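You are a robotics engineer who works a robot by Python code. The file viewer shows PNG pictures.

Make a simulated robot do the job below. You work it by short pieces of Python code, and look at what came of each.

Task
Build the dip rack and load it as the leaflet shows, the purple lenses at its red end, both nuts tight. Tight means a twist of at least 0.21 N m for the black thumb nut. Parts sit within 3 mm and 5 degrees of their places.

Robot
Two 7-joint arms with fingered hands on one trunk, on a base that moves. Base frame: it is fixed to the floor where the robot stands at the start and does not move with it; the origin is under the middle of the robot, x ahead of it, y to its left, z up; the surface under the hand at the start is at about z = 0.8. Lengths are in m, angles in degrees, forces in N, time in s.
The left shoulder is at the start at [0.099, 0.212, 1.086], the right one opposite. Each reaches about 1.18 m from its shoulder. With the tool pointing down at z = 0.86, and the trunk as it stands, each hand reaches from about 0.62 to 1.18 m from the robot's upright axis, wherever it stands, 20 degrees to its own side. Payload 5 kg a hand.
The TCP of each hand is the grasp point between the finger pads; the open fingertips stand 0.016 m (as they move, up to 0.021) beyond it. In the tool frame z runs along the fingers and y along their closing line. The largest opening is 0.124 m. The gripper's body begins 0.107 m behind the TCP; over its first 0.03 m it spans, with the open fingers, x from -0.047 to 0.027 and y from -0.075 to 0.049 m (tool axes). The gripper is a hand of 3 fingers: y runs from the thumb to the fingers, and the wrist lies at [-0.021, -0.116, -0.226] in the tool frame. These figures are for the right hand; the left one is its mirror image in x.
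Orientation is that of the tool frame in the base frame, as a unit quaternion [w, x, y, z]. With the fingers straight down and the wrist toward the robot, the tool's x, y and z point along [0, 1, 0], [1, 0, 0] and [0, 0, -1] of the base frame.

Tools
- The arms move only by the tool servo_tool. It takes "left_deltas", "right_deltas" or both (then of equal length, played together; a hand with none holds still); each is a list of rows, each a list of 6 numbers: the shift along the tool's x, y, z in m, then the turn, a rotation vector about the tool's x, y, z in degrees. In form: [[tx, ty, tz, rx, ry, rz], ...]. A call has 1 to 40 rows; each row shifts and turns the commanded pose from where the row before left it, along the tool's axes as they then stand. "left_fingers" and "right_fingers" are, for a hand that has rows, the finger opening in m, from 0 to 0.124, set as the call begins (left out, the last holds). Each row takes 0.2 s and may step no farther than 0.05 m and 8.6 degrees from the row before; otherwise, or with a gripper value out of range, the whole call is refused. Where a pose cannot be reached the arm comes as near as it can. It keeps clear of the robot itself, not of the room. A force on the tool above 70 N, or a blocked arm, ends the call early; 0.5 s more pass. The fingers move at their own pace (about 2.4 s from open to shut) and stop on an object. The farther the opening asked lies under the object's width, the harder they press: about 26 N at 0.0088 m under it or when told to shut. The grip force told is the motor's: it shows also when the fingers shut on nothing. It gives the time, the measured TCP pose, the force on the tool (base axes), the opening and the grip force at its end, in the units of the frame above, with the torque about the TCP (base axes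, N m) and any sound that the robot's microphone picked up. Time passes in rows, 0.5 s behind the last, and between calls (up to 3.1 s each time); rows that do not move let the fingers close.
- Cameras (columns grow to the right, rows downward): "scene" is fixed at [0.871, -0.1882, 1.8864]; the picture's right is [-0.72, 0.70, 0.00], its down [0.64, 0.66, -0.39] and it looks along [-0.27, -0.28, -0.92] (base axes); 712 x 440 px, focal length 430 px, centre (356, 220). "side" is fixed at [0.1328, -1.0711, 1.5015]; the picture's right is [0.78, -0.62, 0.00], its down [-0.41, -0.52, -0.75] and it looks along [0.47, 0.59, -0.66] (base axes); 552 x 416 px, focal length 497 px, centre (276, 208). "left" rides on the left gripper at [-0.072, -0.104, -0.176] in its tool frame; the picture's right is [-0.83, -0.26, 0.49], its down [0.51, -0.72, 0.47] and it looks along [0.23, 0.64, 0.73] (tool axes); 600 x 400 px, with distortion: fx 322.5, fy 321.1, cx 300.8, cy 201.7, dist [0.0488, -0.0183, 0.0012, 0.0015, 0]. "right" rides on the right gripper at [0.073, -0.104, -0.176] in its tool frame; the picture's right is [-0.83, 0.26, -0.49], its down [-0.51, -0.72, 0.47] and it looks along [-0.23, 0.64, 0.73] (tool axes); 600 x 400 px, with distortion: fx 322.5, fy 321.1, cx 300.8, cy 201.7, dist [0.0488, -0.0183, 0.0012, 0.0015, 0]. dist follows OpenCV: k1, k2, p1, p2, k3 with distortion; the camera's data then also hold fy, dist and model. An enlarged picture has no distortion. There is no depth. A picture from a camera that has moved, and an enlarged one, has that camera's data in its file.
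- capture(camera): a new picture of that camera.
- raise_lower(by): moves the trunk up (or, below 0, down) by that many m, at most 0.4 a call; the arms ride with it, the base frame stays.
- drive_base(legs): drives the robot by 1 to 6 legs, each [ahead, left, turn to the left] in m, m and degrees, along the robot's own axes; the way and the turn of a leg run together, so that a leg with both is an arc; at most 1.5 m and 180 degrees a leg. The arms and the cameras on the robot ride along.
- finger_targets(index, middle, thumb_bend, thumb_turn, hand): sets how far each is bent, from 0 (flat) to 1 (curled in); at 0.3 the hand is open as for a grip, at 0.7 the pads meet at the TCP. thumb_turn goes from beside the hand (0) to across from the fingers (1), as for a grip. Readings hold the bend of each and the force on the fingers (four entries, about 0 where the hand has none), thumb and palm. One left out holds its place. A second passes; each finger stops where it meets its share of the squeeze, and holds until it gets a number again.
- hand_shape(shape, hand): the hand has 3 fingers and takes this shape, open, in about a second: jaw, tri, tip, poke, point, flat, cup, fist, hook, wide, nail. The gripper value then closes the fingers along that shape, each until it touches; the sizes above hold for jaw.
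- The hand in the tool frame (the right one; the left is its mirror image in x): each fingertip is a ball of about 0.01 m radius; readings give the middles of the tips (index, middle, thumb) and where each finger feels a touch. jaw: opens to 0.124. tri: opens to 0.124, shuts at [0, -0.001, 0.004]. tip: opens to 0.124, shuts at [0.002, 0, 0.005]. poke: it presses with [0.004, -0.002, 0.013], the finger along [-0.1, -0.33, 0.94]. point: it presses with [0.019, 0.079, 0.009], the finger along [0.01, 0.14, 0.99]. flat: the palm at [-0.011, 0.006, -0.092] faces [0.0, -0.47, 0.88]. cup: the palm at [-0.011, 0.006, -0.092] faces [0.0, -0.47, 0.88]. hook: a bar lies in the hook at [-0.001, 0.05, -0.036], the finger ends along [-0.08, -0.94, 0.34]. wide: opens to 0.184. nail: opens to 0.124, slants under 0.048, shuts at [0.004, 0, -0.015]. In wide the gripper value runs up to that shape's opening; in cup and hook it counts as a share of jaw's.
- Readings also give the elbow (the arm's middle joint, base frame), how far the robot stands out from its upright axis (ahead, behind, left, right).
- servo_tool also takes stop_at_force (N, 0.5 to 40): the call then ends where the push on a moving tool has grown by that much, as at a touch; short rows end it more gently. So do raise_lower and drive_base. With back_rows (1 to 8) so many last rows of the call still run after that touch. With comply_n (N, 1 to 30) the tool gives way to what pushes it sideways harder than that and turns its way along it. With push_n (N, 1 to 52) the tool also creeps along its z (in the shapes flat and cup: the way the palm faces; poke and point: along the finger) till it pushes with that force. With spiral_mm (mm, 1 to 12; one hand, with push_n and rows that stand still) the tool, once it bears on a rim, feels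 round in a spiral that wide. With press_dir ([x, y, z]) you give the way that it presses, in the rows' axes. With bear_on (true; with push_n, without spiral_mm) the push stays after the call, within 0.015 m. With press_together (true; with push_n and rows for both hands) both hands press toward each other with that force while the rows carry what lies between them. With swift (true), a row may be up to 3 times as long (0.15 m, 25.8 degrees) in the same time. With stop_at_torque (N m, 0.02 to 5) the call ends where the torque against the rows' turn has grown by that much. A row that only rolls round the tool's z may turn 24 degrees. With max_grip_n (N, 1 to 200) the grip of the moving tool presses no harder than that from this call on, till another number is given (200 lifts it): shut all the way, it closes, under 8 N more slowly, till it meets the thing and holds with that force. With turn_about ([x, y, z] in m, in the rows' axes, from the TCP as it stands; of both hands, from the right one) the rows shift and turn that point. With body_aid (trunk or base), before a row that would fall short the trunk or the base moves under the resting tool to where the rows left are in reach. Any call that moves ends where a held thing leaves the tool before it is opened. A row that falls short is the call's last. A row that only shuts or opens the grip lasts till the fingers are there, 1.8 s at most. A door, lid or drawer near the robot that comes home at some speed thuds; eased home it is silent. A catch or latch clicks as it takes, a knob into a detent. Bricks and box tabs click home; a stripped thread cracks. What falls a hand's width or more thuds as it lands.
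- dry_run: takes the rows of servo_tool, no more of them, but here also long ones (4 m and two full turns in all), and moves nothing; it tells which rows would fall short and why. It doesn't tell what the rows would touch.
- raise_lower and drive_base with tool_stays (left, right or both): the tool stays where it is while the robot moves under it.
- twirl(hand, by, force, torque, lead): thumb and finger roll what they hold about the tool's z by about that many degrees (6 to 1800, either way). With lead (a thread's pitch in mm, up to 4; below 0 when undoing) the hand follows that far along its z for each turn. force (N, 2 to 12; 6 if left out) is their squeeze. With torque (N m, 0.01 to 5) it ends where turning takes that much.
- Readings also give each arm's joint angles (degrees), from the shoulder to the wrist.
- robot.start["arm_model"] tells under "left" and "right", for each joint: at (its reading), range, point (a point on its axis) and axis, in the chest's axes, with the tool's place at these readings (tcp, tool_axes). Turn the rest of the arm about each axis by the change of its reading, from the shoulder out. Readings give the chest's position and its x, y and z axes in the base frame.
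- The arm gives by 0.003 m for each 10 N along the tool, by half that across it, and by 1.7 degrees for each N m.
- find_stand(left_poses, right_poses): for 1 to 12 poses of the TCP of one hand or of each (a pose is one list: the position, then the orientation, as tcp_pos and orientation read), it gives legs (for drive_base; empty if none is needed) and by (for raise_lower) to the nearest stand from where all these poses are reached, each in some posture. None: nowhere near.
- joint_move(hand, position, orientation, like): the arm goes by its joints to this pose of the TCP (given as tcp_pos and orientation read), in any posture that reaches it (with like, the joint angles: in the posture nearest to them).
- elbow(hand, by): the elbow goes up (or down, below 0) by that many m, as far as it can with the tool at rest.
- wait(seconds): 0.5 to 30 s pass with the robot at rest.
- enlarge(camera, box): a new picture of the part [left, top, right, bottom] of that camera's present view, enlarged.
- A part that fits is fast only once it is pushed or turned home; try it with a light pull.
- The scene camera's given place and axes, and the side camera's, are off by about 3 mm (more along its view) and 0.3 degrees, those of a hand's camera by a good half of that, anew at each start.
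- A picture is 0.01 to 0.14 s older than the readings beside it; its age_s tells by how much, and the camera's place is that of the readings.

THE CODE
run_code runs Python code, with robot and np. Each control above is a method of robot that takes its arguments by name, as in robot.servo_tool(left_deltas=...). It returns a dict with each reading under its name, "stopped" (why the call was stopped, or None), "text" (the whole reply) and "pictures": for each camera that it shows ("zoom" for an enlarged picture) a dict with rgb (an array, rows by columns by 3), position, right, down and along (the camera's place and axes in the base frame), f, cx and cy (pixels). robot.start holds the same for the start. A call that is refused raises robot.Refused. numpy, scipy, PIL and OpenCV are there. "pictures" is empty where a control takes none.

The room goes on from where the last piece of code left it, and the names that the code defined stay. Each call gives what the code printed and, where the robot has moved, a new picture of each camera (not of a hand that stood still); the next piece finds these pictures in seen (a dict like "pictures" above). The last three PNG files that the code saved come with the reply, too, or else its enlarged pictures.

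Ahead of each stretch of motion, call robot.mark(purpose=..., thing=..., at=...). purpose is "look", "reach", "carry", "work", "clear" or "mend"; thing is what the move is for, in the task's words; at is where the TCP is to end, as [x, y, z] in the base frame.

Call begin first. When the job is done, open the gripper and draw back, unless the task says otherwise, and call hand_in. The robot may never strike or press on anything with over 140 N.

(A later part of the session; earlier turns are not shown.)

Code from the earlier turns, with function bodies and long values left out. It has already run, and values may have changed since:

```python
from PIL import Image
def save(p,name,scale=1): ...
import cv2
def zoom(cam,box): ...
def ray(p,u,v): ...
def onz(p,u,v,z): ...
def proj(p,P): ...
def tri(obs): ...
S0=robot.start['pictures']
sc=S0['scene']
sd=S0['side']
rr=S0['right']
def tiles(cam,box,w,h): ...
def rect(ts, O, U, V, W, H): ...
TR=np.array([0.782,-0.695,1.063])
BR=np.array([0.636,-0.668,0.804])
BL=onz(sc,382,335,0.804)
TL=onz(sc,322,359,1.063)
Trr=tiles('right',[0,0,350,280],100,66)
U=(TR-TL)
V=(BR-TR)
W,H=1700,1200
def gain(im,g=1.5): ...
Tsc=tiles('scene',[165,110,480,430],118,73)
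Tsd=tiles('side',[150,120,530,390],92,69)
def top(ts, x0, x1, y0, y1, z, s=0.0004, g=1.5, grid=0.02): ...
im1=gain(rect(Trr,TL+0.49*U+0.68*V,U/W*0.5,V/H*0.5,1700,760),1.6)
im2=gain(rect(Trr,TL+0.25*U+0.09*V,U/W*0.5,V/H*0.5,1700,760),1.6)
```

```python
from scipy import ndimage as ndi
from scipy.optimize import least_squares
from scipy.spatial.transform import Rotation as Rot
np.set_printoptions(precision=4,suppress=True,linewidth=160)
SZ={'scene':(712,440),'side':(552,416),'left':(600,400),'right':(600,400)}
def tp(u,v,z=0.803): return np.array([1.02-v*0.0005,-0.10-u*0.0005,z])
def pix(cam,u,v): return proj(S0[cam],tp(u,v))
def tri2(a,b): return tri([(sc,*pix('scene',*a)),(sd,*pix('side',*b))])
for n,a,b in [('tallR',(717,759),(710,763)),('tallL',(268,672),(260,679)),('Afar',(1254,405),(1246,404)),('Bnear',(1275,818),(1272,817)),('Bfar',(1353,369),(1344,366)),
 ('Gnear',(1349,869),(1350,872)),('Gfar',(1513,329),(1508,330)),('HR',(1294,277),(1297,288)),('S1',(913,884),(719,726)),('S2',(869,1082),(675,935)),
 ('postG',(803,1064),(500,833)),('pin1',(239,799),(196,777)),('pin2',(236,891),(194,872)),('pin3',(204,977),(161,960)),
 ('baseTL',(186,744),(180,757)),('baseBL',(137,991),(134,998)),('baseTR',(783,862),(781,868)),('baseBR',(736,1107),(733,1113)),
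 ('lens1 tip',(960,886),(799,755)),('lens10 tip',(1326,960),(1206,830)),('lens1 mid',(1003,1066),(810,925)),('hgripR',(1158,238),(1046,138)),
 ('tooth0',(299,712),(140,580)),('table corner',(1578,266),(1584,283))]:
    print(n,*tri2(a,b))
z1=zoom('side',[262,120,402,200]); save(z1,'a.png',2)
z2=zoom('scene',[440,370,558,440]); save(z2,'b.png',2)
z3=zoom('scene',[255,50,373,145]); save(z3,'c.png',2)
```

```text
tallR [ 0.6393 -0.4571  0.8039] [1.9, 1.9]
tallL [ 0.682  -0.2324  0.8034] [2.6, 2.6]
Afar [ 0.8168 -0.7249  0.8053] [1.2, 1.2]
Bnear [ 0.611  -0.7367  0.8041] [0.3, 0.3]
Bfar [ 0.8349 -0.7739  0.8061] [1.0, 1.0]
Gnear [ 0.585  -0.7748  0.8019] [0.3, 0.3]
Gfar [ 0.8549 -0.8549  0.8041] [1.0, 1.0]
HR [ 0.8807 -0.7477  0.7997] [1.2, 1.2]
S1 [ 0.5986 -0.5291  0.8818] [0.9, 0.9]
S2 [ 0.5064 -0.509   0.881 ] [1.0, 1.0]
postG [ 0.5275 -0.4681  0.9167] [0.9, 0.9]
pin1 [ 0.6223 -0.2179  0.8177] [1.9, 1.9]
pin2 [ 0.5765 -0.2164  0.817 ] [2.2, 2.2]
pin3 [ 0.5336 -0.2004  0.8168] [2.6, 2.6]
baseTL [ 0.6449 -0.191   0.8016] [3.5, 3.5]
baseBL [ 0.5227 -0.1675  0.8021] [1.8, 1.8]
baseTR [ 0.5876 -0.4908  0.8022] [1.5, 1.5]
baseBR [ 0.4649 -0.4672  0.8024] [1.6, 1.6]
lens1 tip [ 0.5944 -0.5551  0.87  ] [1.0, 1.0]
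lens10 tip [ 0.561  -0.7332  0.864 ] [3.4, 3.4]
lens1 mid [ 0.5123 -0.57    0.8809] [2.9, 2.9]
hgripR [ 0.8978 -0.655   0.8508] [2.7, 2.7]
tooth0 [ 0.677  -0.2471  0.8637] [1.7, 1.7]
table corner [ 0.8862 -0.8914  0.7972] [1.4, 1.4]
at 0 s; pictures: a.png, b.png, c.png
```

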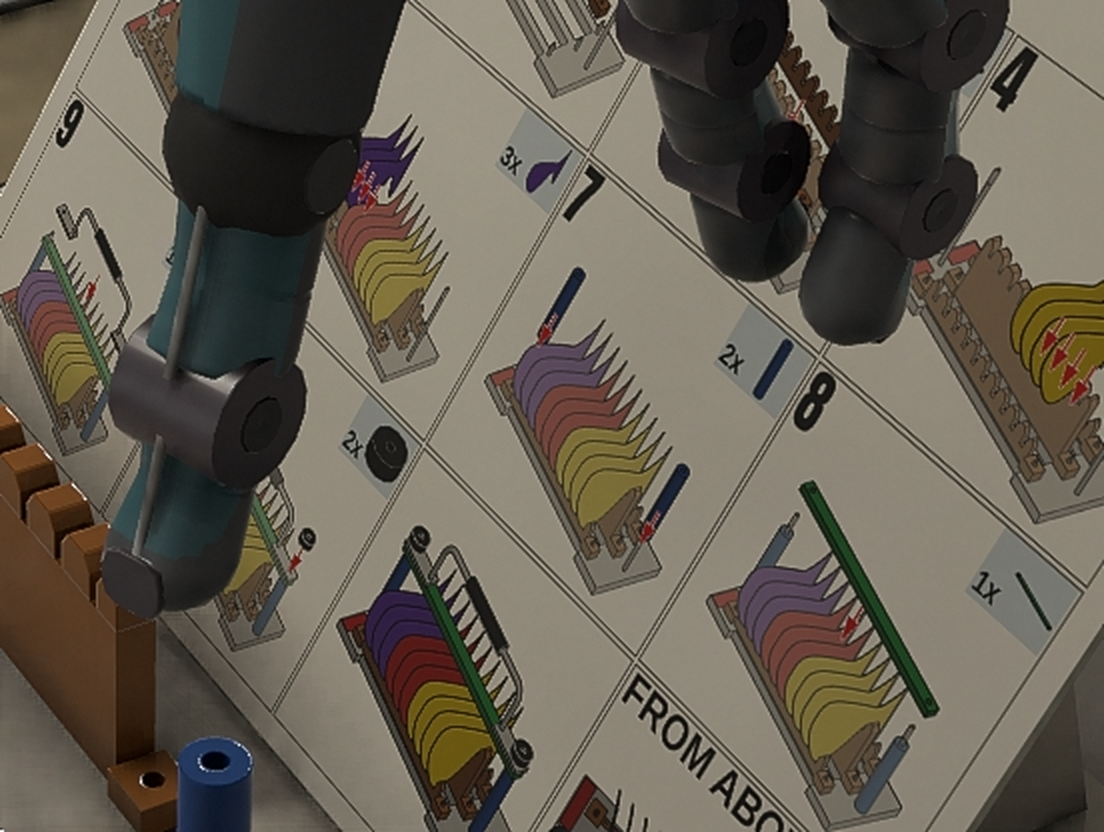

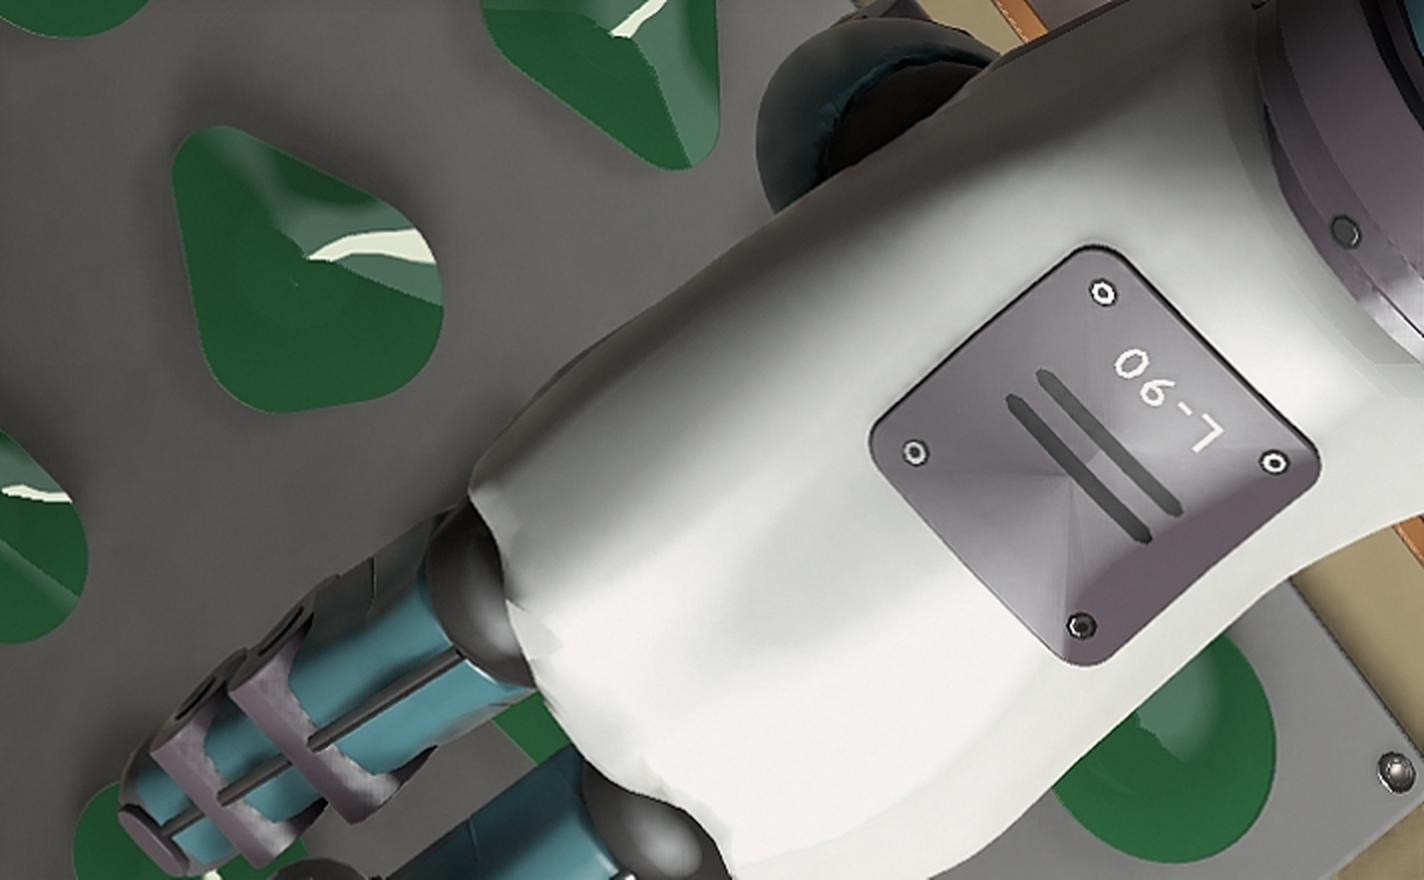

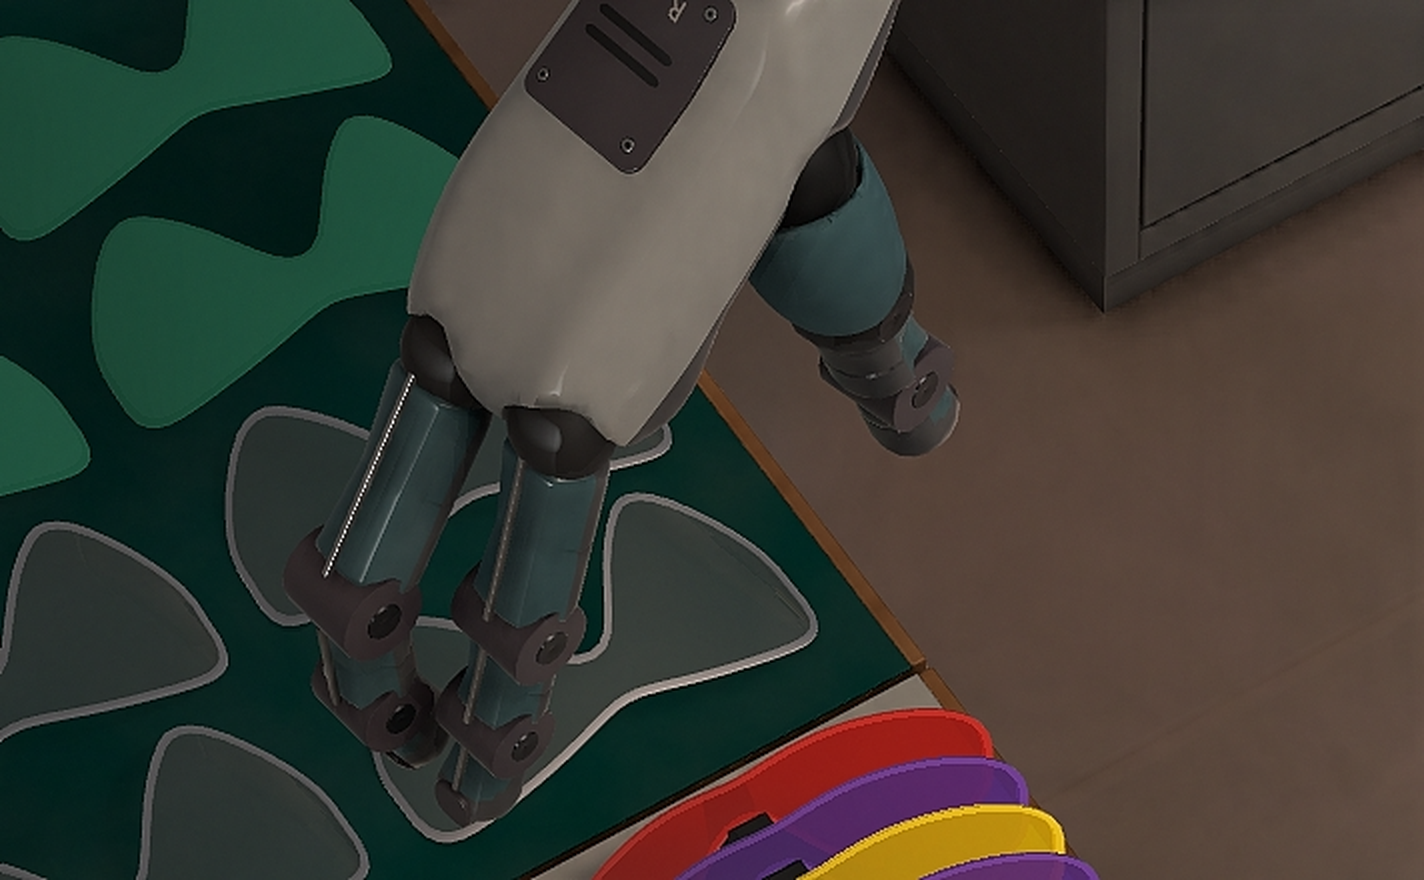

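```python
CAMERR={c:np.zeros(6) for c in SZ}   # dpos (cam axes), drot (cam axes)
def fix(p,cam,e=None):
    e=CAMERR[cam] if e is None else e
    R=np.stack([p['right'],p['down'],p['along']],1)
    U_,_,Vt=np.linalg.svd(R); R=U_@Vt
    q=dict(p); q['position']=np.array(p['position'])+R@e[:3]
    R2=R@Rot.from_rotvec(e[3:]).as_matrix()
    q['right'],q['down'],q['along']=R2.T
    return q
CUR={c:S0[c] for c in SZ}
def zat(cam,P,mag=6):
    W,H=SZ[cam]; w=int(np.ceil(W/mag)); h=int(np.ceil(H/mag))
    u,v=proj(fix(CUR[cam],cam),P)
    x0=int(np.clip(u-w/2,0,W-w)); y0=int(np.clip(v-h/2,0,H-h))
    z=zoom(cam,[x0,y0,x0+w,y0+h]); z['cam']=cam
    return z
def patch(z,P,half=0.012,n=200,ex=(0,-1,0),ey=(-1,0,0)):
    s=2*half/n; ex=np.array(ex,float);ey=np.array(ey,float)
    O=np.array(P)-ex*s*(n-1)/2-ey*s*(n-1)/2
    return rect([fix(z,z['cam'])],O,ex*s,ey*s,n,n),O,ex*s,ey*s
def circfit(im,r0,search,dark=True,rtol=0.25):
    g=ndi.gaussian_filter(np.log(im.astype(float).sum(2)+30),1.5); n=len(g)
    gy,gx=np.gradient(g); th=np.linspace(0,2*np.pi,48,endpoint=False); c,s=np.cos(th),np.sin(th)
    sg=1 if dark else -1
    def score(x,y,r):
        X=x[...,None]+r*c;Y=y[...,None]+r*s
        d=ndi.map_coordinates(gx,[Y,X],order=1)*c+ndi.map_coordinates(gy,[Y,X],order=1)*s
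        d=d*sg if dark is not None else np.abs(d)
        return (np.sign(d)*np.sqrt(np.abs(d))).mean(-1)
    xs,ys=np.meshgrid(np.arange(n/2-search,n/2+search,1.5),np.arange(n/2-search,n/2+search,1.5))
    best=(-9,)
    for r in np.linspace(r0*(1-rtol),r0*(1+rtol),9):
        S=score(xs,ys,r); i=np.unravel_index(S.argmax(),S.shape)
        if S[i]>best[0]: best=(S[i],xs[i],ys[i],r)
    from scipy.optimize import minimize
    o=minimize(lambda v:-score(np.array([v[0]]),np.array([v[1]]),v[2])[0],best[1:],method='Nelder-Mead',options=dict(initial_simplex=np.array(best[1:])+np.vstack([np.zeros(3),np.eye(3)])))
    return o.x,-o.fun
def mkobs(z,name,X,sig=1.0):
    q=fix(z,z['cam']); D=X-q['position']; zz=D@q['along']
    return dict(cam=z['cam'],name=name,pose={k:np.array(z[k]) for k in('position','right','down','along')},xy=np.array([D@q['right']/zz,D@q['down']/zz]),sig=sig)
def hole(cam,name,P,r=0.003,search=0.006,half=0.014,dark=True,z=None,rtol=0.25):
    z=z or zat(cam,P); im,O,a,b=patch(z,P,half); s=np.linalg.norm(a)
    (x,y,rr_),sco=circfit(im,r/s,search/s,dark,rtol)
    X=O+a*x+b*y
    v=gain(im,1.6).copy(); cv2.circle(v,(int(x*16),int(y*16)),int(rr_*16),(0,255,0),1,cv2.LINE_AA,4)
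    cv2.putText(v,'%s %s d%.1f'%(name,cam[:2],2*rr_*s*1000),(2,12),0,0.42,(255,255,0),1)
    return mkobs(z,name,X),X,v
def montage(ims,name,cols=8):
    h=max(i.shape[0] for i in ims);w=max(i.shape[1] for i in ims)
    rows=(len(ims)+cols-1)//cols; M=np.zeros((rows*h,min(cols,len(ims))*w,3),np.uint8)
    for k,i in enumerate(ims): M[k//cols*h:k//cols*h+i.shape[0],k%cols*w:k%cols*w+i.shape[1]]=i
    Image.fromarray(M).save(name)
PT={'tallR':[0.6393,-0.4571,0.8039],'tallL':[0.682,-0.2324,0.8034],'Afar':[0.8168,-0.7249,0.8053],'Anear':[0.5935,-0.684,0.8045],'Bnear':[0.611,-0.7367,0.8041],'Bfar':[0.8349,-0.7739,0.8061],
'Gnear':[0.585,-0.7748,0.8019],'Gfar':[0.8549,-0.8549,0.8041],'HR':[0.8807,-0.7477,0.7997],'HL':[0.9355,-0.471,0.7997],'S1':[0.5986,-0.5291,0.8818],'S2':[0.5064,-0.509,0.881],'N1':[0.951,-0.306,0.807],'N2':[0.927,-0.395,0.807]}
PT={k:np.array(v) for k,v in PT.items()}
vis={'scene':['tallL','Afar','Anear','Bnear','Bfar','Gnear','Gfar','HR','HL','S1','S2','N1','N2'],'side':['tallR','Afar','Bnear','Bfar','Gnear','Gfar','HR','S1','S2'],'right':['tallR','Afar','Anear','Bnear','Bfar','Gnear','Gfar','S1','S2'],'left':['N1']}
ims=[];O0=[]
for cam,L in vis.items():
    for n in L:
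        o,X,v=hole(cam,n,PT[n],r=0.0035); ims.append(v);O0.append(o)
montage(ims,'a.png')
```

```text
at 0 s; pictures: a.png
```

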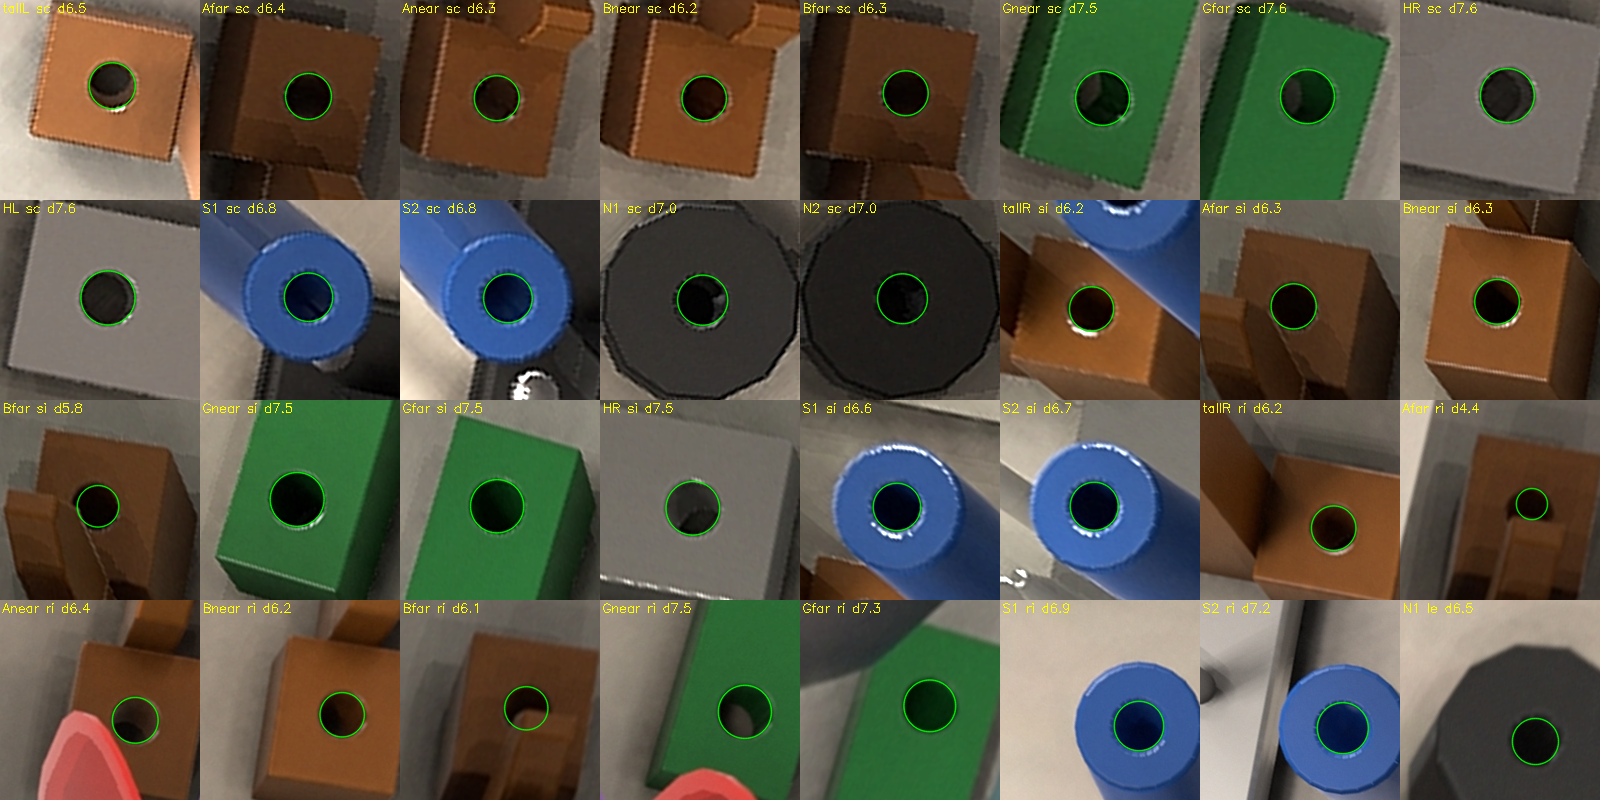

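```python
OBS=[o for o in O0 if (o['name'],o['cam']) not in [('Bfar','side'),('Afar','right'),('Bfar','right')]]
Uh=U/np.linalg.norm(U); Vh=V/np.linalg.norm(V)
def lp(u,v): return TL-0.02*U-0.02*V+U/W*1.04*u+V/H*1.04*v
W,H=1700,1200
def feat(im):
    g=np.log(im.astype(np.float32).sum(2)+30); return (ndi.gaussian_filter(g,2.5)-ndi.gaussian_filter(g,10)).astype(np.float32)
def match(imref,im,m=60):
    a=feat(imref)[m:-m,m:-m]; R=cv2.matchTemplate(feat(im),a,cv2.TM_CCOEFF_NORMED); j,i=np.unravel_index(R.argmax(),R.shape)
    if 0<i<R.shape[1]-1 and 0<j<R.shape[0]-1:
        di=0.5*(R[j,i-1]-R[j,i+1])/(R[j,i-1]-2*R[j,i]+R[j,i+1]); dj=0.5*(R[j-1,i]-R[j+1,i])/(R[j-1,i]-2*R[j,i]+R[j+1,i])
    else: di=dj=0
    return i+di-m,j+dj-m,R.max()
LF={'L8':((1245,505),['side','right']),'L7':((845,510),['side','right']),'L4':((1245,170),['side','right']),'L4x':((1565,175),['side','right']),'L8x':((1560,515),['side','right']),
'LFA':((1290,835),['side','right']),'LAB':((1510,835),['side','right']),'Lnut':((785,855),['side','right']),'L9':((70,850),['side','right','left']),'L5':((70,510),['left']),'L1':((72,175),['left']),'L10':((470,850),['right']),'L3':((855,170),['right']),'L6':((460,510),['right'])}
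ims=[]
for n,((u,v),cs) in LF.items():
    P=lp(u,v); z=zat('scene',P); ref,O,a,b=patch(z,P,0.021,280,Uh,Vh); OBS.append(mkobs(z,n,P)); PT[n]=P; ims.append(gain(ref)[::2,::2])
    for c in cs:
        z=zat(c,P); im,O,a,b=patch(z,P,0.021,280,Uh,Vh); dx,dy,s=match(ref,im,70)
        print(n,c,round(dx,1),round(dy,1),round(s,2)); ims.append(gain(im)[::2,::2])
        if s>0.75: OBS.append(mkobs(z,n,P+a*dx+b*dy,1.5))
montage(ims,'a.png',10)
save(zoom('left',[380,60,600,300]),'b.png',2)
```

```text
L8 side -2.7 21.2 0.96
L8 right 28.6 26.9 0.96
L7 side -13.8 20.7 0.97
L7 right 18.5 29.2 0.96
L4 side -6.6 15.9 0.84
L4 right 20.8 20.4 0.97
L4x side 1.1 15.9 0.97
L4x right 27.2 19.1 0.97
L8x side 5.7 21.9 0.98
L8x right 35.5 25.7 0.98
LFA side 2.8 28.1 0.97
LFA right 37.3 34.7 0.97
LAB side 9.0 28.5 0.97
LAB right 42.1 33.1 0.98
Lnut side -12.3 28.0 0.94
Lnut right 24.0 38.9 0.94
L9 side -34.2 27.2 0.96
L9 right -0.2 43.7 0.58
L9 left 55.8 45.4 0.72
L5 left 51.8 26.3 0.95
L1 left -58.2 65.1 0.53
L10 right 14.0 40.6 0.95
L3 right 11.3 21.4 0.96
L6 right 6.7 31.0 0.96
at 0 s; pictures: a.png, b.png
```

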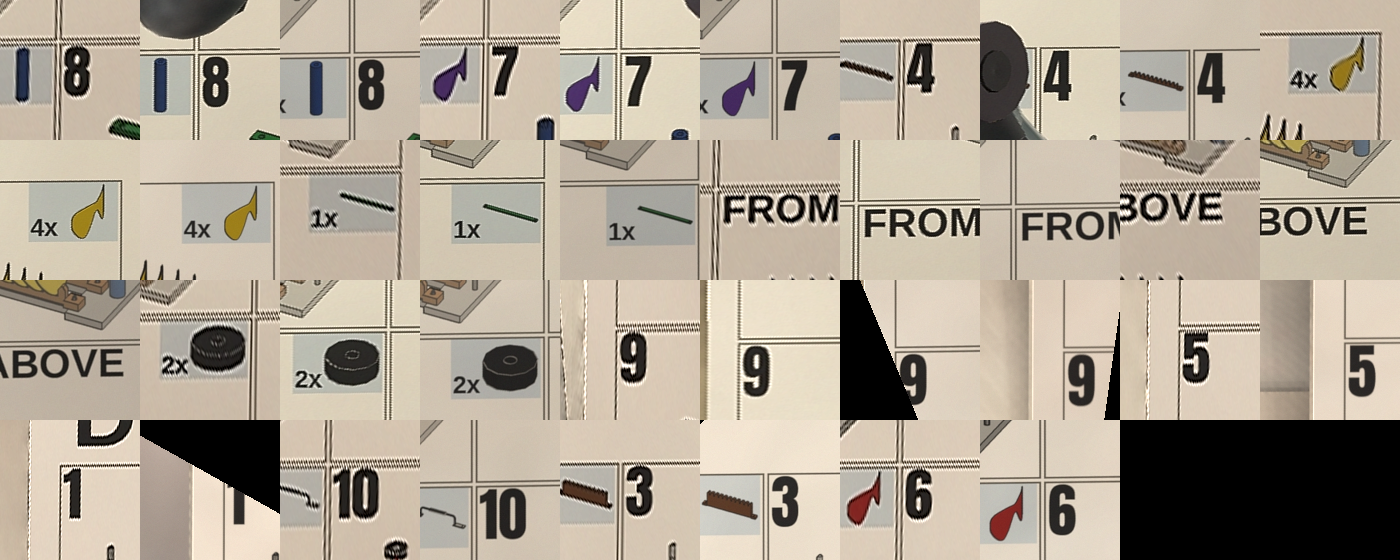

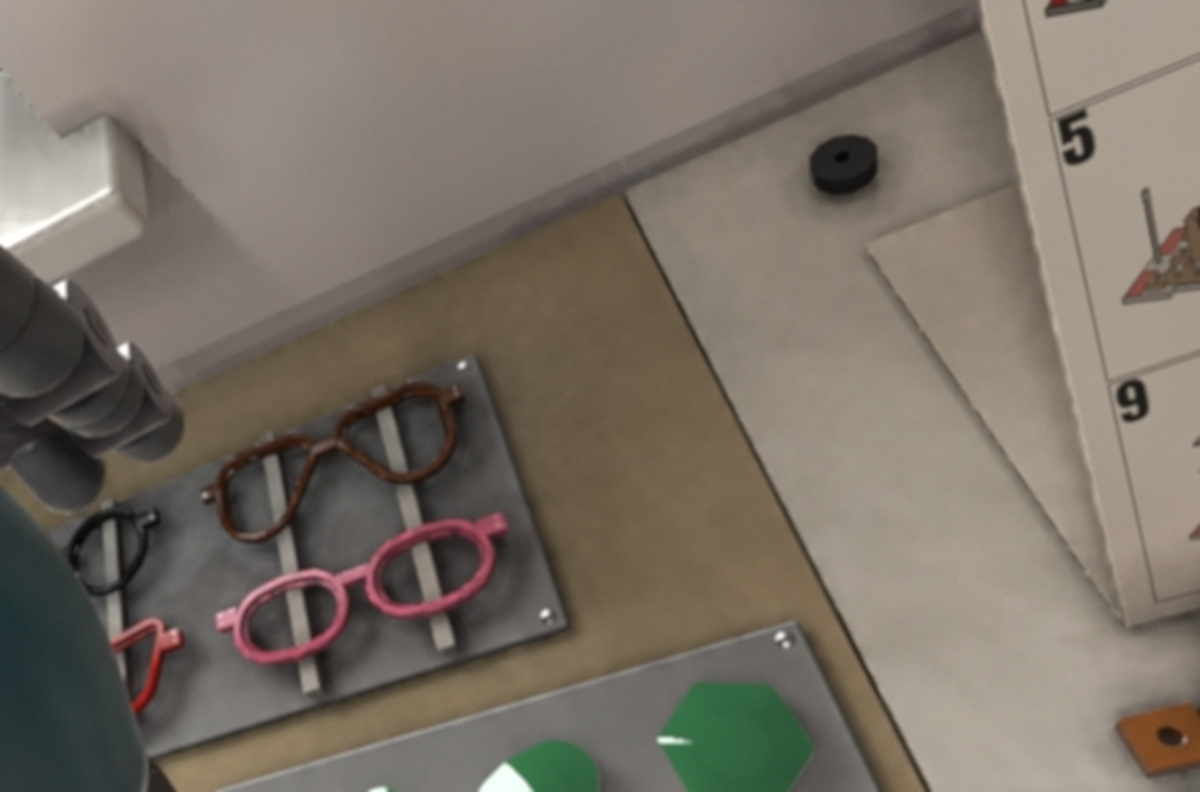

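```python
ims=[]
o,X,v=hole('left','tallL',PT['tallL'],r=0.0032,search=0.008,half=0.016); OBS.append(o); ims.append(v)
PT['scr1']=tp(118,505,0.801);PT['scr2']=tp(26,971,0.801)
for c,n in [('scene','scr1'),('side','scr1'),('left','scr1'),('scene','scr2'),('side','scr2')]:
    o,X,v=hole(c,n,PT[n],r=0.0035,search=0.009,half=0.016,dark=None); ims.append(v)
montage(ims,'a.png')
SAMEZ=[['tallR','tallL','Afar','Anear','Bnear','Bfar'],['Gnear','Gfar'],['HR','HL'],['S1','S2'],['N1','N2']]
SAMED=[[('tallR','tallL'),('Afar','Anear'),('Bfar','Bnear')],[('Gnear','Gfar'),('HR','HL')]]
EXTRA=[]
def BA(verbose=True,posesig=(0.0002,0.0005)):
    names=sorted({o['name'] for o in OBS}); cams=list(SZ)
    keys=sorted({(o['cam'],tuple(np.round(o['pose']['position'],4))) for o in OBS if o['cam'] in('left','right')})
    kid={k:i for i,k in enumerate(keys)}
    x0=np.concatenate([np.concatenate([CAMERR[c] for c in cams]),np.zeros(6*len(keys)),np.concatenate([PT[n] for n in names])])
    pre=[]
    for o in OBS:
        R=np.stack([o['pose']['right'],o['pose']['down'],o['pose']['along']],1);a,_,b=np.linalg.svd(R)
        pre.append((a@b,o['pose']['position'],cams.index(o['cam']),kid.get((o['cam'],tuple(np.round(o['pose']['position'],4))),-1),names.index(o['name'])))
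    Rs=np.array([p[0] for p in pre]);Ps=np.array([p[1] for p in pre]);ci=np.array([p[2] for p in pre]);ki=np.array([p[3] for p in pre]);ni=np.array([p[4] for p in pre])
    xy=np.array([o['xy'] for o in OBS]); sg=np.array([o['sig'] for o in OBS])
    nk=len(keys)
    def f(x,ret=False):
        E=x[:24].reshape(4,6);K=np.vstack([x[24:24+6*nk].reshape(-1,6),np.zeros((1,6))]);X=x[24+6*nk:].reshape(-1,3)
        e=E[ci]+K[ki]
        D=np.einsum('nji,nj->ni',Rs,X[ni]-Ps)-e[:,:3]
        D=Rot.from_rotvec(e[:,3:]).inv().apply(D)
        r=(D[:,:2]/D[:,2:]-xy)*D[:,2:]
        if ret: return r
        out=[(r/(0.00015*sg[:,None])).ravel()]
        for i,c in enumerate(cams):
            s=1 if c in('scene','side') else 0.55
            out.append(E[i]/(np.array([0.002,0.002,0.004,0.004,0.004,0.004])*s))
        out.append((K[:-1]/np.repeat(posesig,3)).ravel())
        P=dict(zip(names,X))
        for g in SAMEZ:
            g=[n for n in g if n in P]; out.append(np.array([(P[n][2]-P[g[0]][2])/0.0001 for n in g[1:]]))
        for g in SAMED:
            d=[np.linalg.norm(P[a]-P[b]) for a,b in g if a in P and b in P]; out.append((np.array(d[1:])-d[0])/0.0001 if d else np.zeros(0))
        for fn in EXTRA: out.append(np.atleast_1d(fn(P)))
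        out.append((X-x0[24+6*nk:].reshape(-1,3)).ravel()/0.05)
        return np.concatenate(out)
    s=least_squares(f,x0,x_scale=0.001,loss='soft_l1',f_scale=2.5)
    x=s.x
    for i,c in enumerate(cams): CAMERR[c]=x[6*i:6*i+6]
    X=x[24+6*nk:].reshape(-1,3)
    C=np.linalg.inv(s.jac.T@s.jac); sd_=np.sqrt(np.diag(C))
    for n,p in zip(names,X): PT[n]=p
    r=f(x,True)*1000
    if verbose:
        for i,c in enumerate(cams): print(c,(CAMERR[c][:3]*1000).round(2),np.degrees(CAMERR[c][3:]).round(3),'sd',(sd_[6*i:6*i+3]*1000).round(1))
        print('rms mm',np.sqrt((r**2).mean()).round(3),[(o['name'],o['cam'],a.round(2)) for o,a in zip(OBS,r) if np.abs(a).max()>0.45])
    return {n:sd_[24+6*nk+3*i:24+6*nk+3*i+3] for i,n in enumerate(names)}
SD=BA()
for n in PT:
    if n[0]!='L' and n in SD: print(n,PT[n],(SD[n]*1000).round(1))
print(np.linalg.norm(PT['tallR']-PT['tallL']),np.linalg.norm(PT['Gnear']-PT['Gfar']))
```

```text
scene [-0.21 -1.19  3.48] [ 0.294  0.082 -0.387] sd [1.2 1.3 2.4]
side [-0.43  2.3  -1.23] [0.048 0.036 0.053] sd [1.4 1.4 2.2]
left [-0.38 -0.28  0.67] [-0.098  0.002 -0.189] sd [1.1 1.  1.7]
right [-0.17 -0.62 -0.48] [-0.085 -0.098  0.283] sd [0.9 1.  1.4]
rms mm 0.029 []
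tallR [ 0.6344 -0.4608  0.8074] [1.1 1.  1.8]
tallL [ 0.6768 -0.2379  0.8074] [1.2 1.2 1.8]
Afar [ 0.8121 -0.7272  0.8075] [1.4 1.3 1.8]
Anear [ 0.589  -0.6865  0.8074] [1.1 1.2 1.8]
Bnear [ 0.6068 -0.7397  0.8074] [1.2 1.2 1.8]
Bfar [ 0.8308 -0.776   0.8074] [1.4 1.4 1.8]
Gnear [ 0.5811 -0.7777  0.8054] [1.2 1.3 1.8]
Gfar [ 0.8507 -0.8569  0.8054] [1.5 1.5 1.8]
HR [ 0.876  -0.7496  0.8014] [1.5 1.4 1.8]
HL [ 0.9286 -0.4735  0.8014] [1.6 1.1 1.8]
S1 [ 0.594  -0.5334  0.8849] [1.1 1.  1.6]
S2 [ 0.5019 -0.5137  0.8849] [1.  1.  1.6]
N1 [ 0.9426 -0.308   0.8117] [1.7 1.1 2.4]
N2 [ 0.9195 -0.3965  0.8117] [1.6 1.  2.4]
0.226904798305511 0.28104714947320103
at 0 s; pictures: a.png
```

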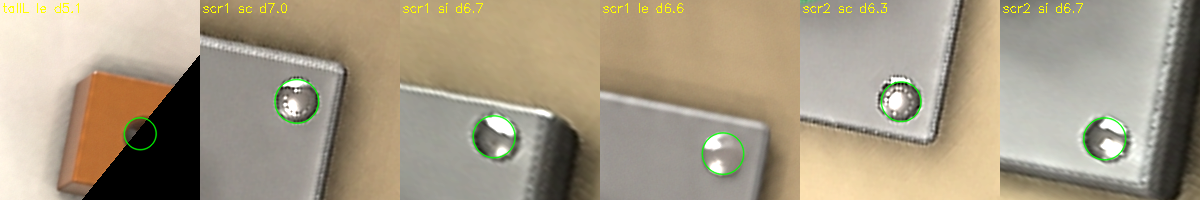

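```python
OBS=[o for o in OBS if (o['name'],o['cam'])!=('tallL','left')]
SD=BA()
def F(ts,cam): return [fix(p,cam) for p in ts]
def view(ts,O,ex,ey,w,h,s=0.0002,g=1.5,grid=0.01):
    # O centre; ex to the right, ey up ; labels in mm from O
    ex=np.array(ex,float);ey=np.array(ey,float);O=np.array(O,float)
    W_,H_=int(w/s),int(h/s)
    im=gain(rect(ts,O-ex*w/2+ey*h/2,ex*s,-ey*s,W_,H_),g).copy()
    if grid:
        for k in range(-int(w/2/grid),int(w/2/grid)+1):
            u=int(round((k*grid+w/2)/s)); cv2.line(im,(u,0),(u,7),(0,255,255),1); cv2.putText(im,'%d'%round(k*grid*1000),(u-10,18),0,0.35,(0,255,255),1)
        for k in range(-int(h/2/grid),int(h/2/grid)+1):
            v=int(round((h/2-k*grid)/s)); cv2.line(im,(0,v),(7,v),(0,255,255),1); cv2.putText(im,'%d'%round(k*grid*1000),(9,v+4),0,0.35,(0,255,255),1)
    return im
def axes(deg):
    t=np.radians(deg); return np.array([np.cos(t),np.sin(t),0]),np.array([np.sin(t),-np.cos(t),0])  # away, to the right
Z=np.array([0,0,1.])
A_,R_=axes(-10.7)
Trk=tiles('right',[0,180,300,400],100,66)
RC=np.array([0.551,-0.332,0.8074])
Image.fromarray(np.vstack([view(F(Tsc,'scene'),RC,R_,A_,0.34,0.15),view(F(Tsd,'side'),RC,R_,A_,0.34,0.15)])).save('a.png')
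Image.fromarray(view(F(Trk,'right'),RC+R_*0.25,R_,A_,0.34,0.2)).save('b.png')
```

```text
scene [ 0.37 -0.84  3.78] [ 0.342  0.052 -0.442] sd [1.3 1.3 2.5]
side [ 0.16  1.98 -1.26] [ 0.042 -0.001  0.002] sd [1.4 1.5 2.3]
left [-0.2   0.03  0.58] [-0.007 -0.028 -0.004] sd [1.1 1.1 1.7]
right [ 0.1  -0.75 -0.73] [-0.07  -0.105  0.218] sd [0.9 1.  1.4]
rms mm 0.025 []
at 0 s; pictures: a.png, b.png
```

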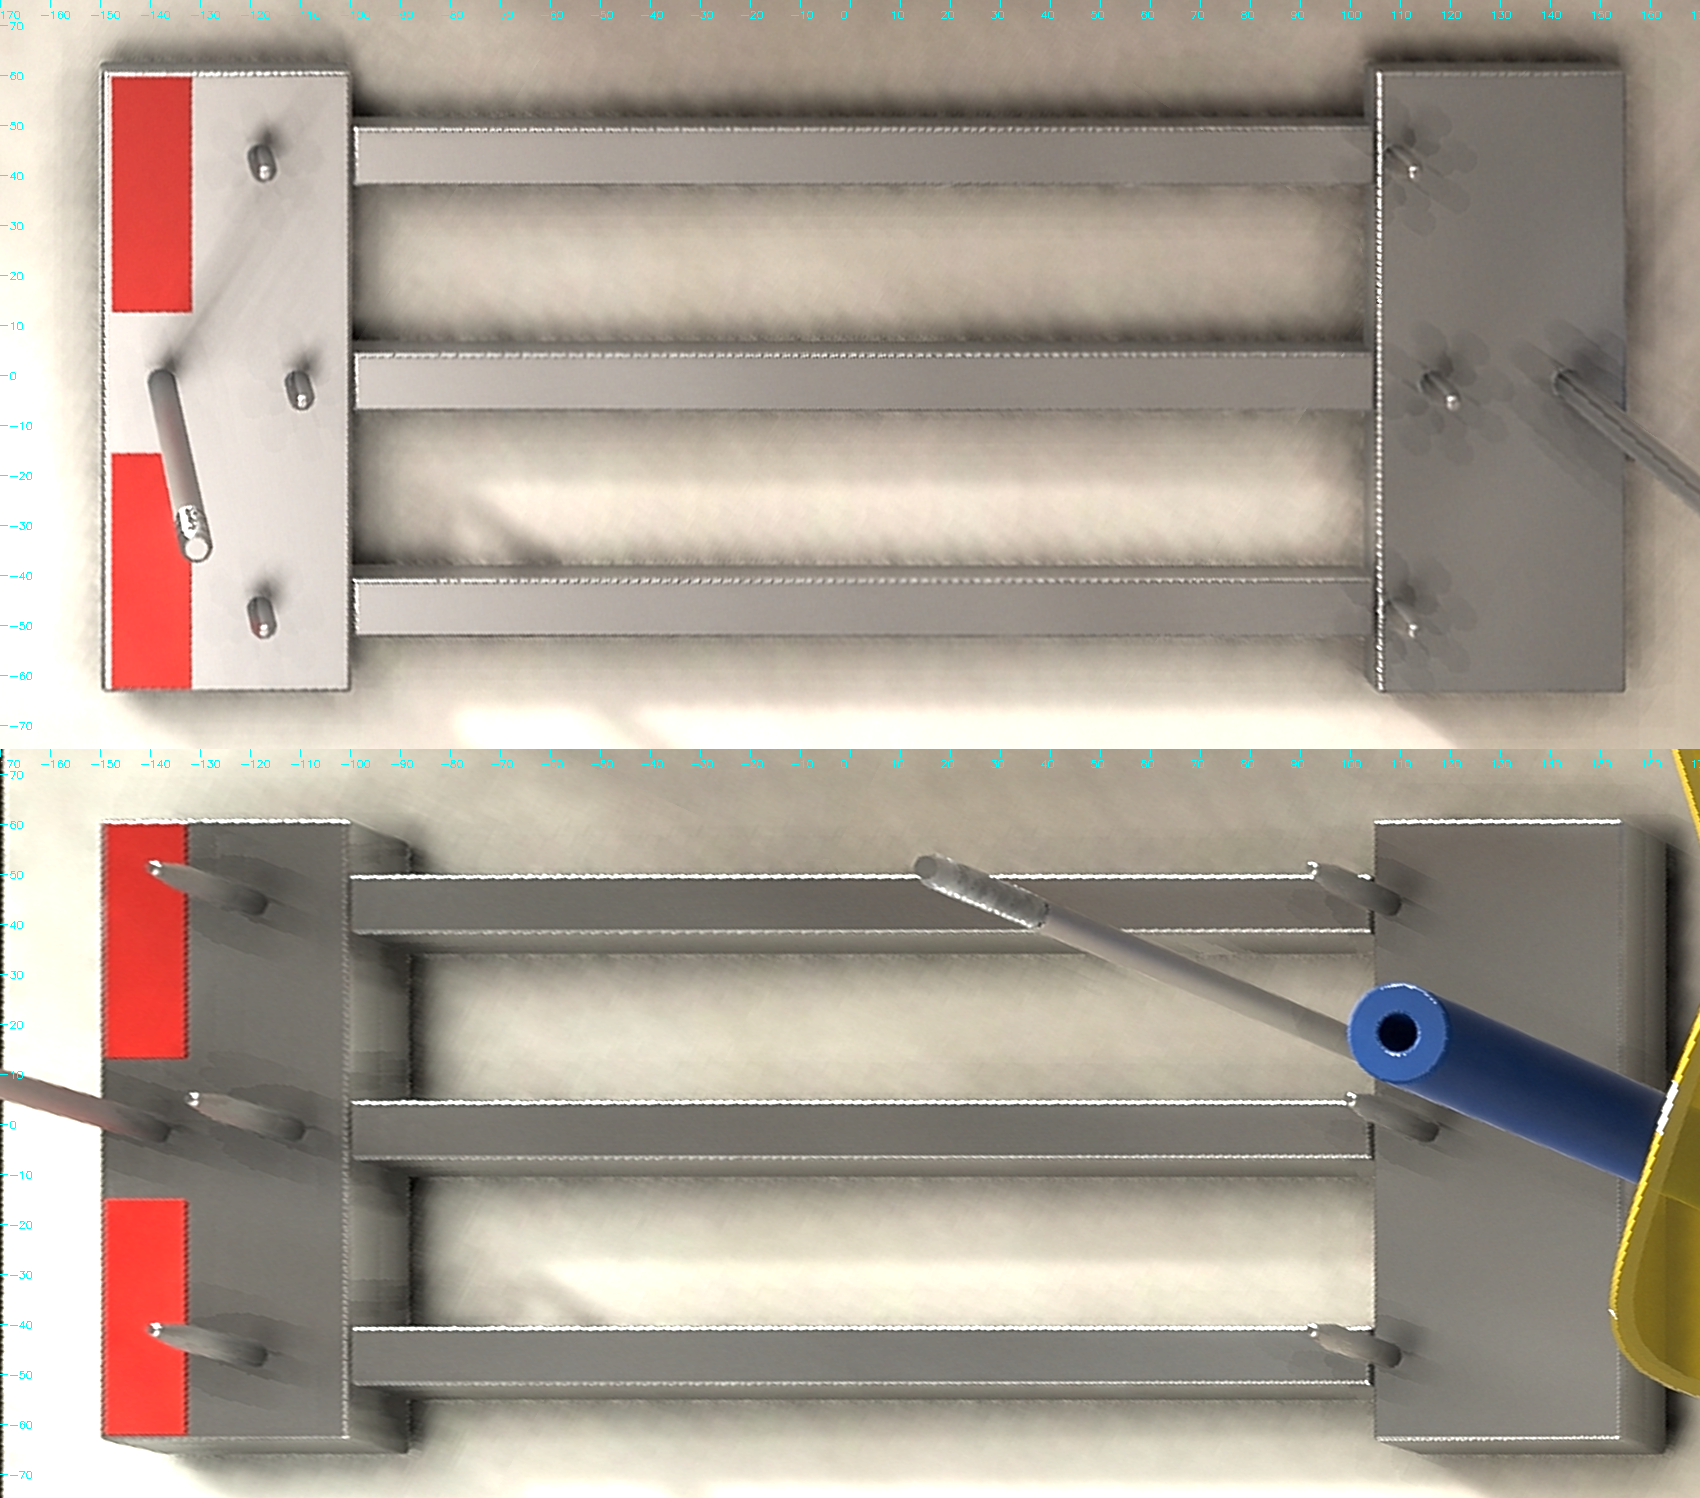

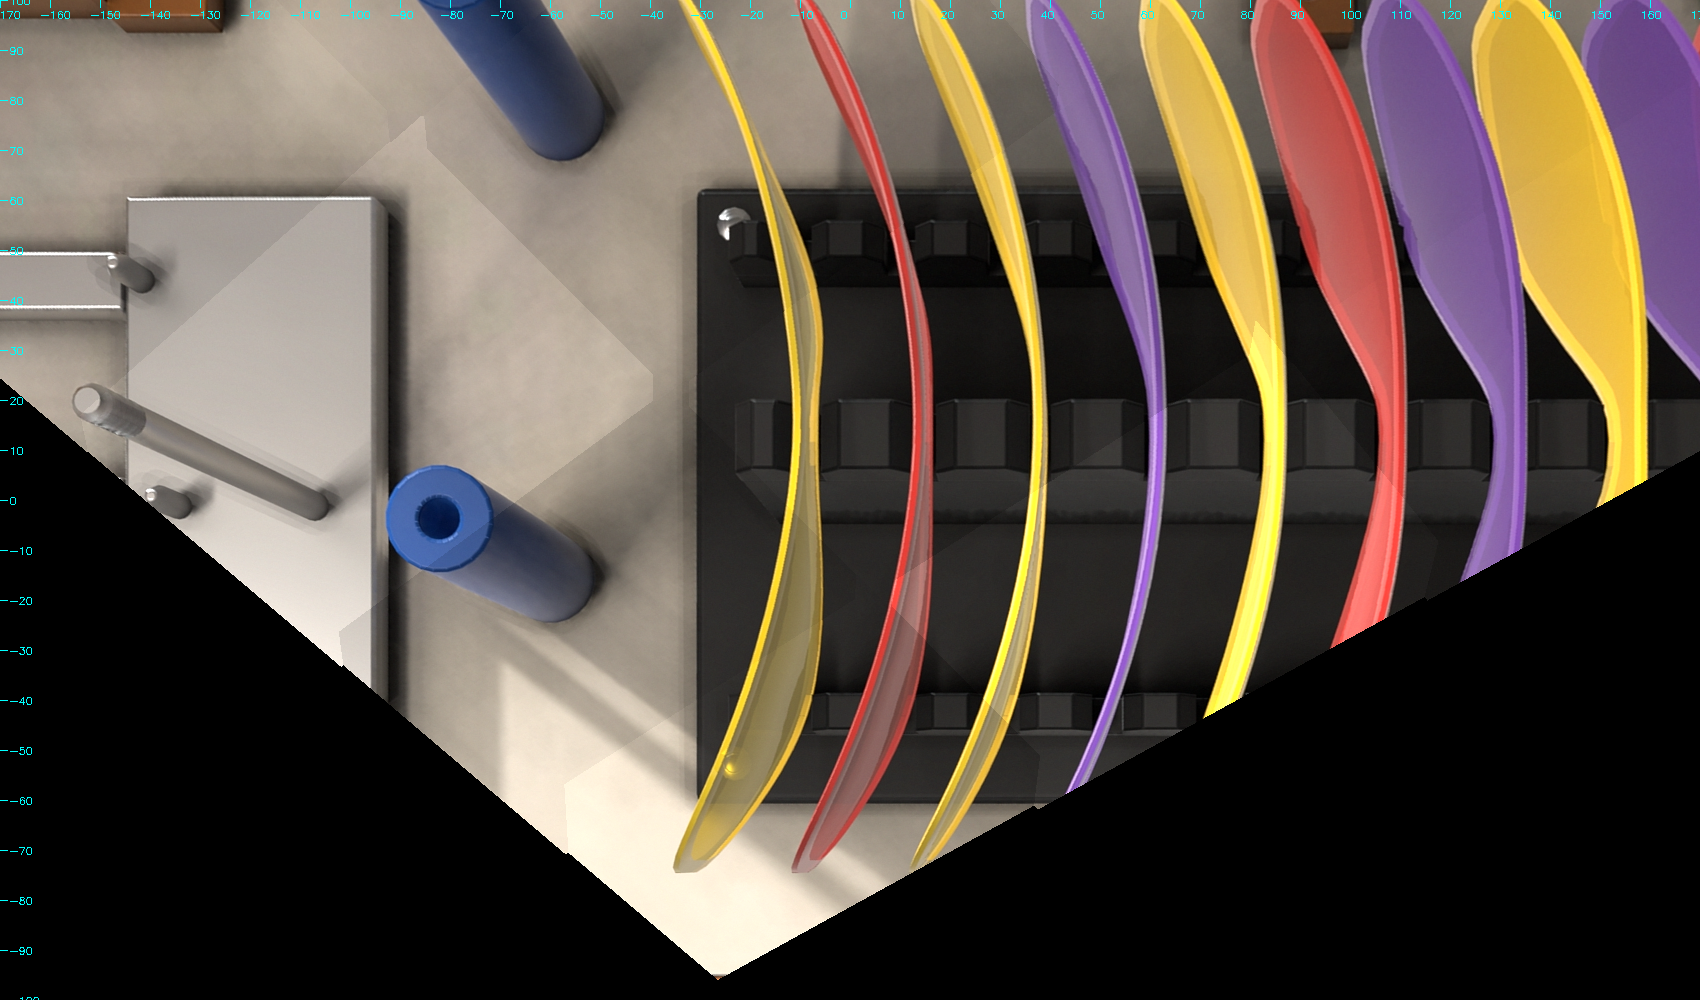

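```python
def vp(u,v,O=RC,cx=850,cy=375,s=0.0002): return O+R_*(u-cx)*s-A_*(v-cy)*s
def addpt(name,L,sig=2.0):
    ob=[]
    for cam,X in L:
        z=dict(CUR[cam]); z['cam']=cam
        OBS.append(mkobs(z,name,X,sig)); q=fix(z,cam); ob.append((q,*proj(q,X)))
    if len(ob)>1:
        PT[name],e=tri(ob); return e
pins={'pFL':((264,172),(155,868),None),'pML':((301,400),(193,1099),None),'pNL':((264,628),(155,1330),None),'pFR':((1412,172),(1312,868),(113,262)),'pMR':((1453,402),(1351,1099),(150,495)),'pNR':((1412,629),(1312,1330),None),'postR':(None,(926,868),(88,401))}
for n,(a,b,c) in pins.items():
    L=[]
    if a: L.append(('scene',vp(*a)))
    if b: L.append(('side',vp(*b,cy=1124)))
    if c: L.append(('right',vp(*c,O=RC+R_*0.25,cy=500)))
    e=addpt(n,L); d=PT[n]-RC; print(n,PT[n],np.round([d@R_*1000,d@A_*1000],1),e)
q=fix(sc,'scene'); PT['postL']=onz(q,*proj(q,vp(197,549)),PT['postR'][2]); d=PT['postL']-RC; print(PT['postL'],d@R_,d@A_)
ims=[]
for c in('scene','side'):
    o,X,v=hole(c,'postL',PT['postL'],r=0.0024,search=0.003,half=0.008,dark=None); ims.append(v)
for c in('scene','side','right'):
    o,X,v=hole(c,'postR',PT['postR'],r=0.0024,search=0.003,half=0.008,dark=None); ims.append(v)
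montage(ims,'a.png')
# lens surface unrolled (last lens, red), from side and (first lens) from scene
def cyl(ts,C,Rr,g=1.5,s=0.00015):
    ss,zz=np.meshgrid(np.arange(-0.09,0.09,s),np.arange(0.90,0.79,-s))
    P=C*[1,1,0]+ss[...,None]*A_-R_*(Rr-np.sqrt(Rr**2-ss**2))[...,None]+zz[...,None]*Z
    out=np.zeros(P.shape[:2]+(3,),np.uint8); best=np.zeros(P.shape[:2])
    for p in ts:
        q=proj(p,P).astype(np.float32)-0.5; h,w=p['rgb'].shape[:2]
        m=np.minimum(np.minimum(q[...,0],w-1-q[...,0]),np.minimum(q[...,1],h-1-q[...,1]))
        im=cv2.remap(p['rgb'],q[...,0],q[...,1],cv2.INTER_CUBIC); k=m>best; out[k]=im[k]; best[k]=m[k]
    out=gain(out,g).copy()
    for k in range(-8,9):
        u=int((k*0.01+0.09)/s); cv2.line(out,(u,0),(u,7),(0,255,255),1); cv2.putText(out,'%d'%(k*10),(u-10,18),0,0.35,(0,255,255),1)
    for k in range(80,90):
        v=int((0.9-k*0.01)/s); cv2.line(out,(0,v),(7,v),(0,255,255),1); cv2.putText(out,'%d'%(k*10),(9,v+4),0,0.35,(0,255,255),1)
    return out
SCt=F(Tsc,'scene');SDt=F(Tsd,'side');RKt=F(Trk,'right')
Image.fromarray(np.vstack([view(t,RC+R_*0.345+Z*0.070,R_,A_,0.26,0.19,s=0.00025) for t in (SCt,RKt)])).save('b.png')
Image.fromarray(view(SDt,RC+R_*0.345+Z*0.070,R_,A_,0.26,0.19,s=0.00025)).save('c.png')
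```

```text
pFL [ 0.6163 -0.2239  0.8226] [-118.3   44.1] [0.0, 0.0]
pML [ 0.5706 -0.2227  0.8224] [-111.1   -1. ] [0.1, 0.1]
pNL [ 0.5277 -0.2071  0.8224] [-118.4  -46.1] [0.2, 0.2]
pFR [ 0.5741 -0.4465  0.8224] [108.2  44. ] [0.2, 0.3, 0.3]
pMR [ 0.5282 -0.4457  0.8229] [116.   -1.3] [0.1, 0.0, 0.1]
pNR [ 0.4856 -0.4295  0.8225] [108.  -46.2] [0.1, 0.1]
postR [ 0.5227 -0.4727  0.9199] [143.5  -1.7] [0.0, 0.0]
[ 0.5754 -0.1964  0.9199] -0.1377578851299794 -0.0012327173915064465
at 0 s; pictures: a.png, b.png, c.png
```

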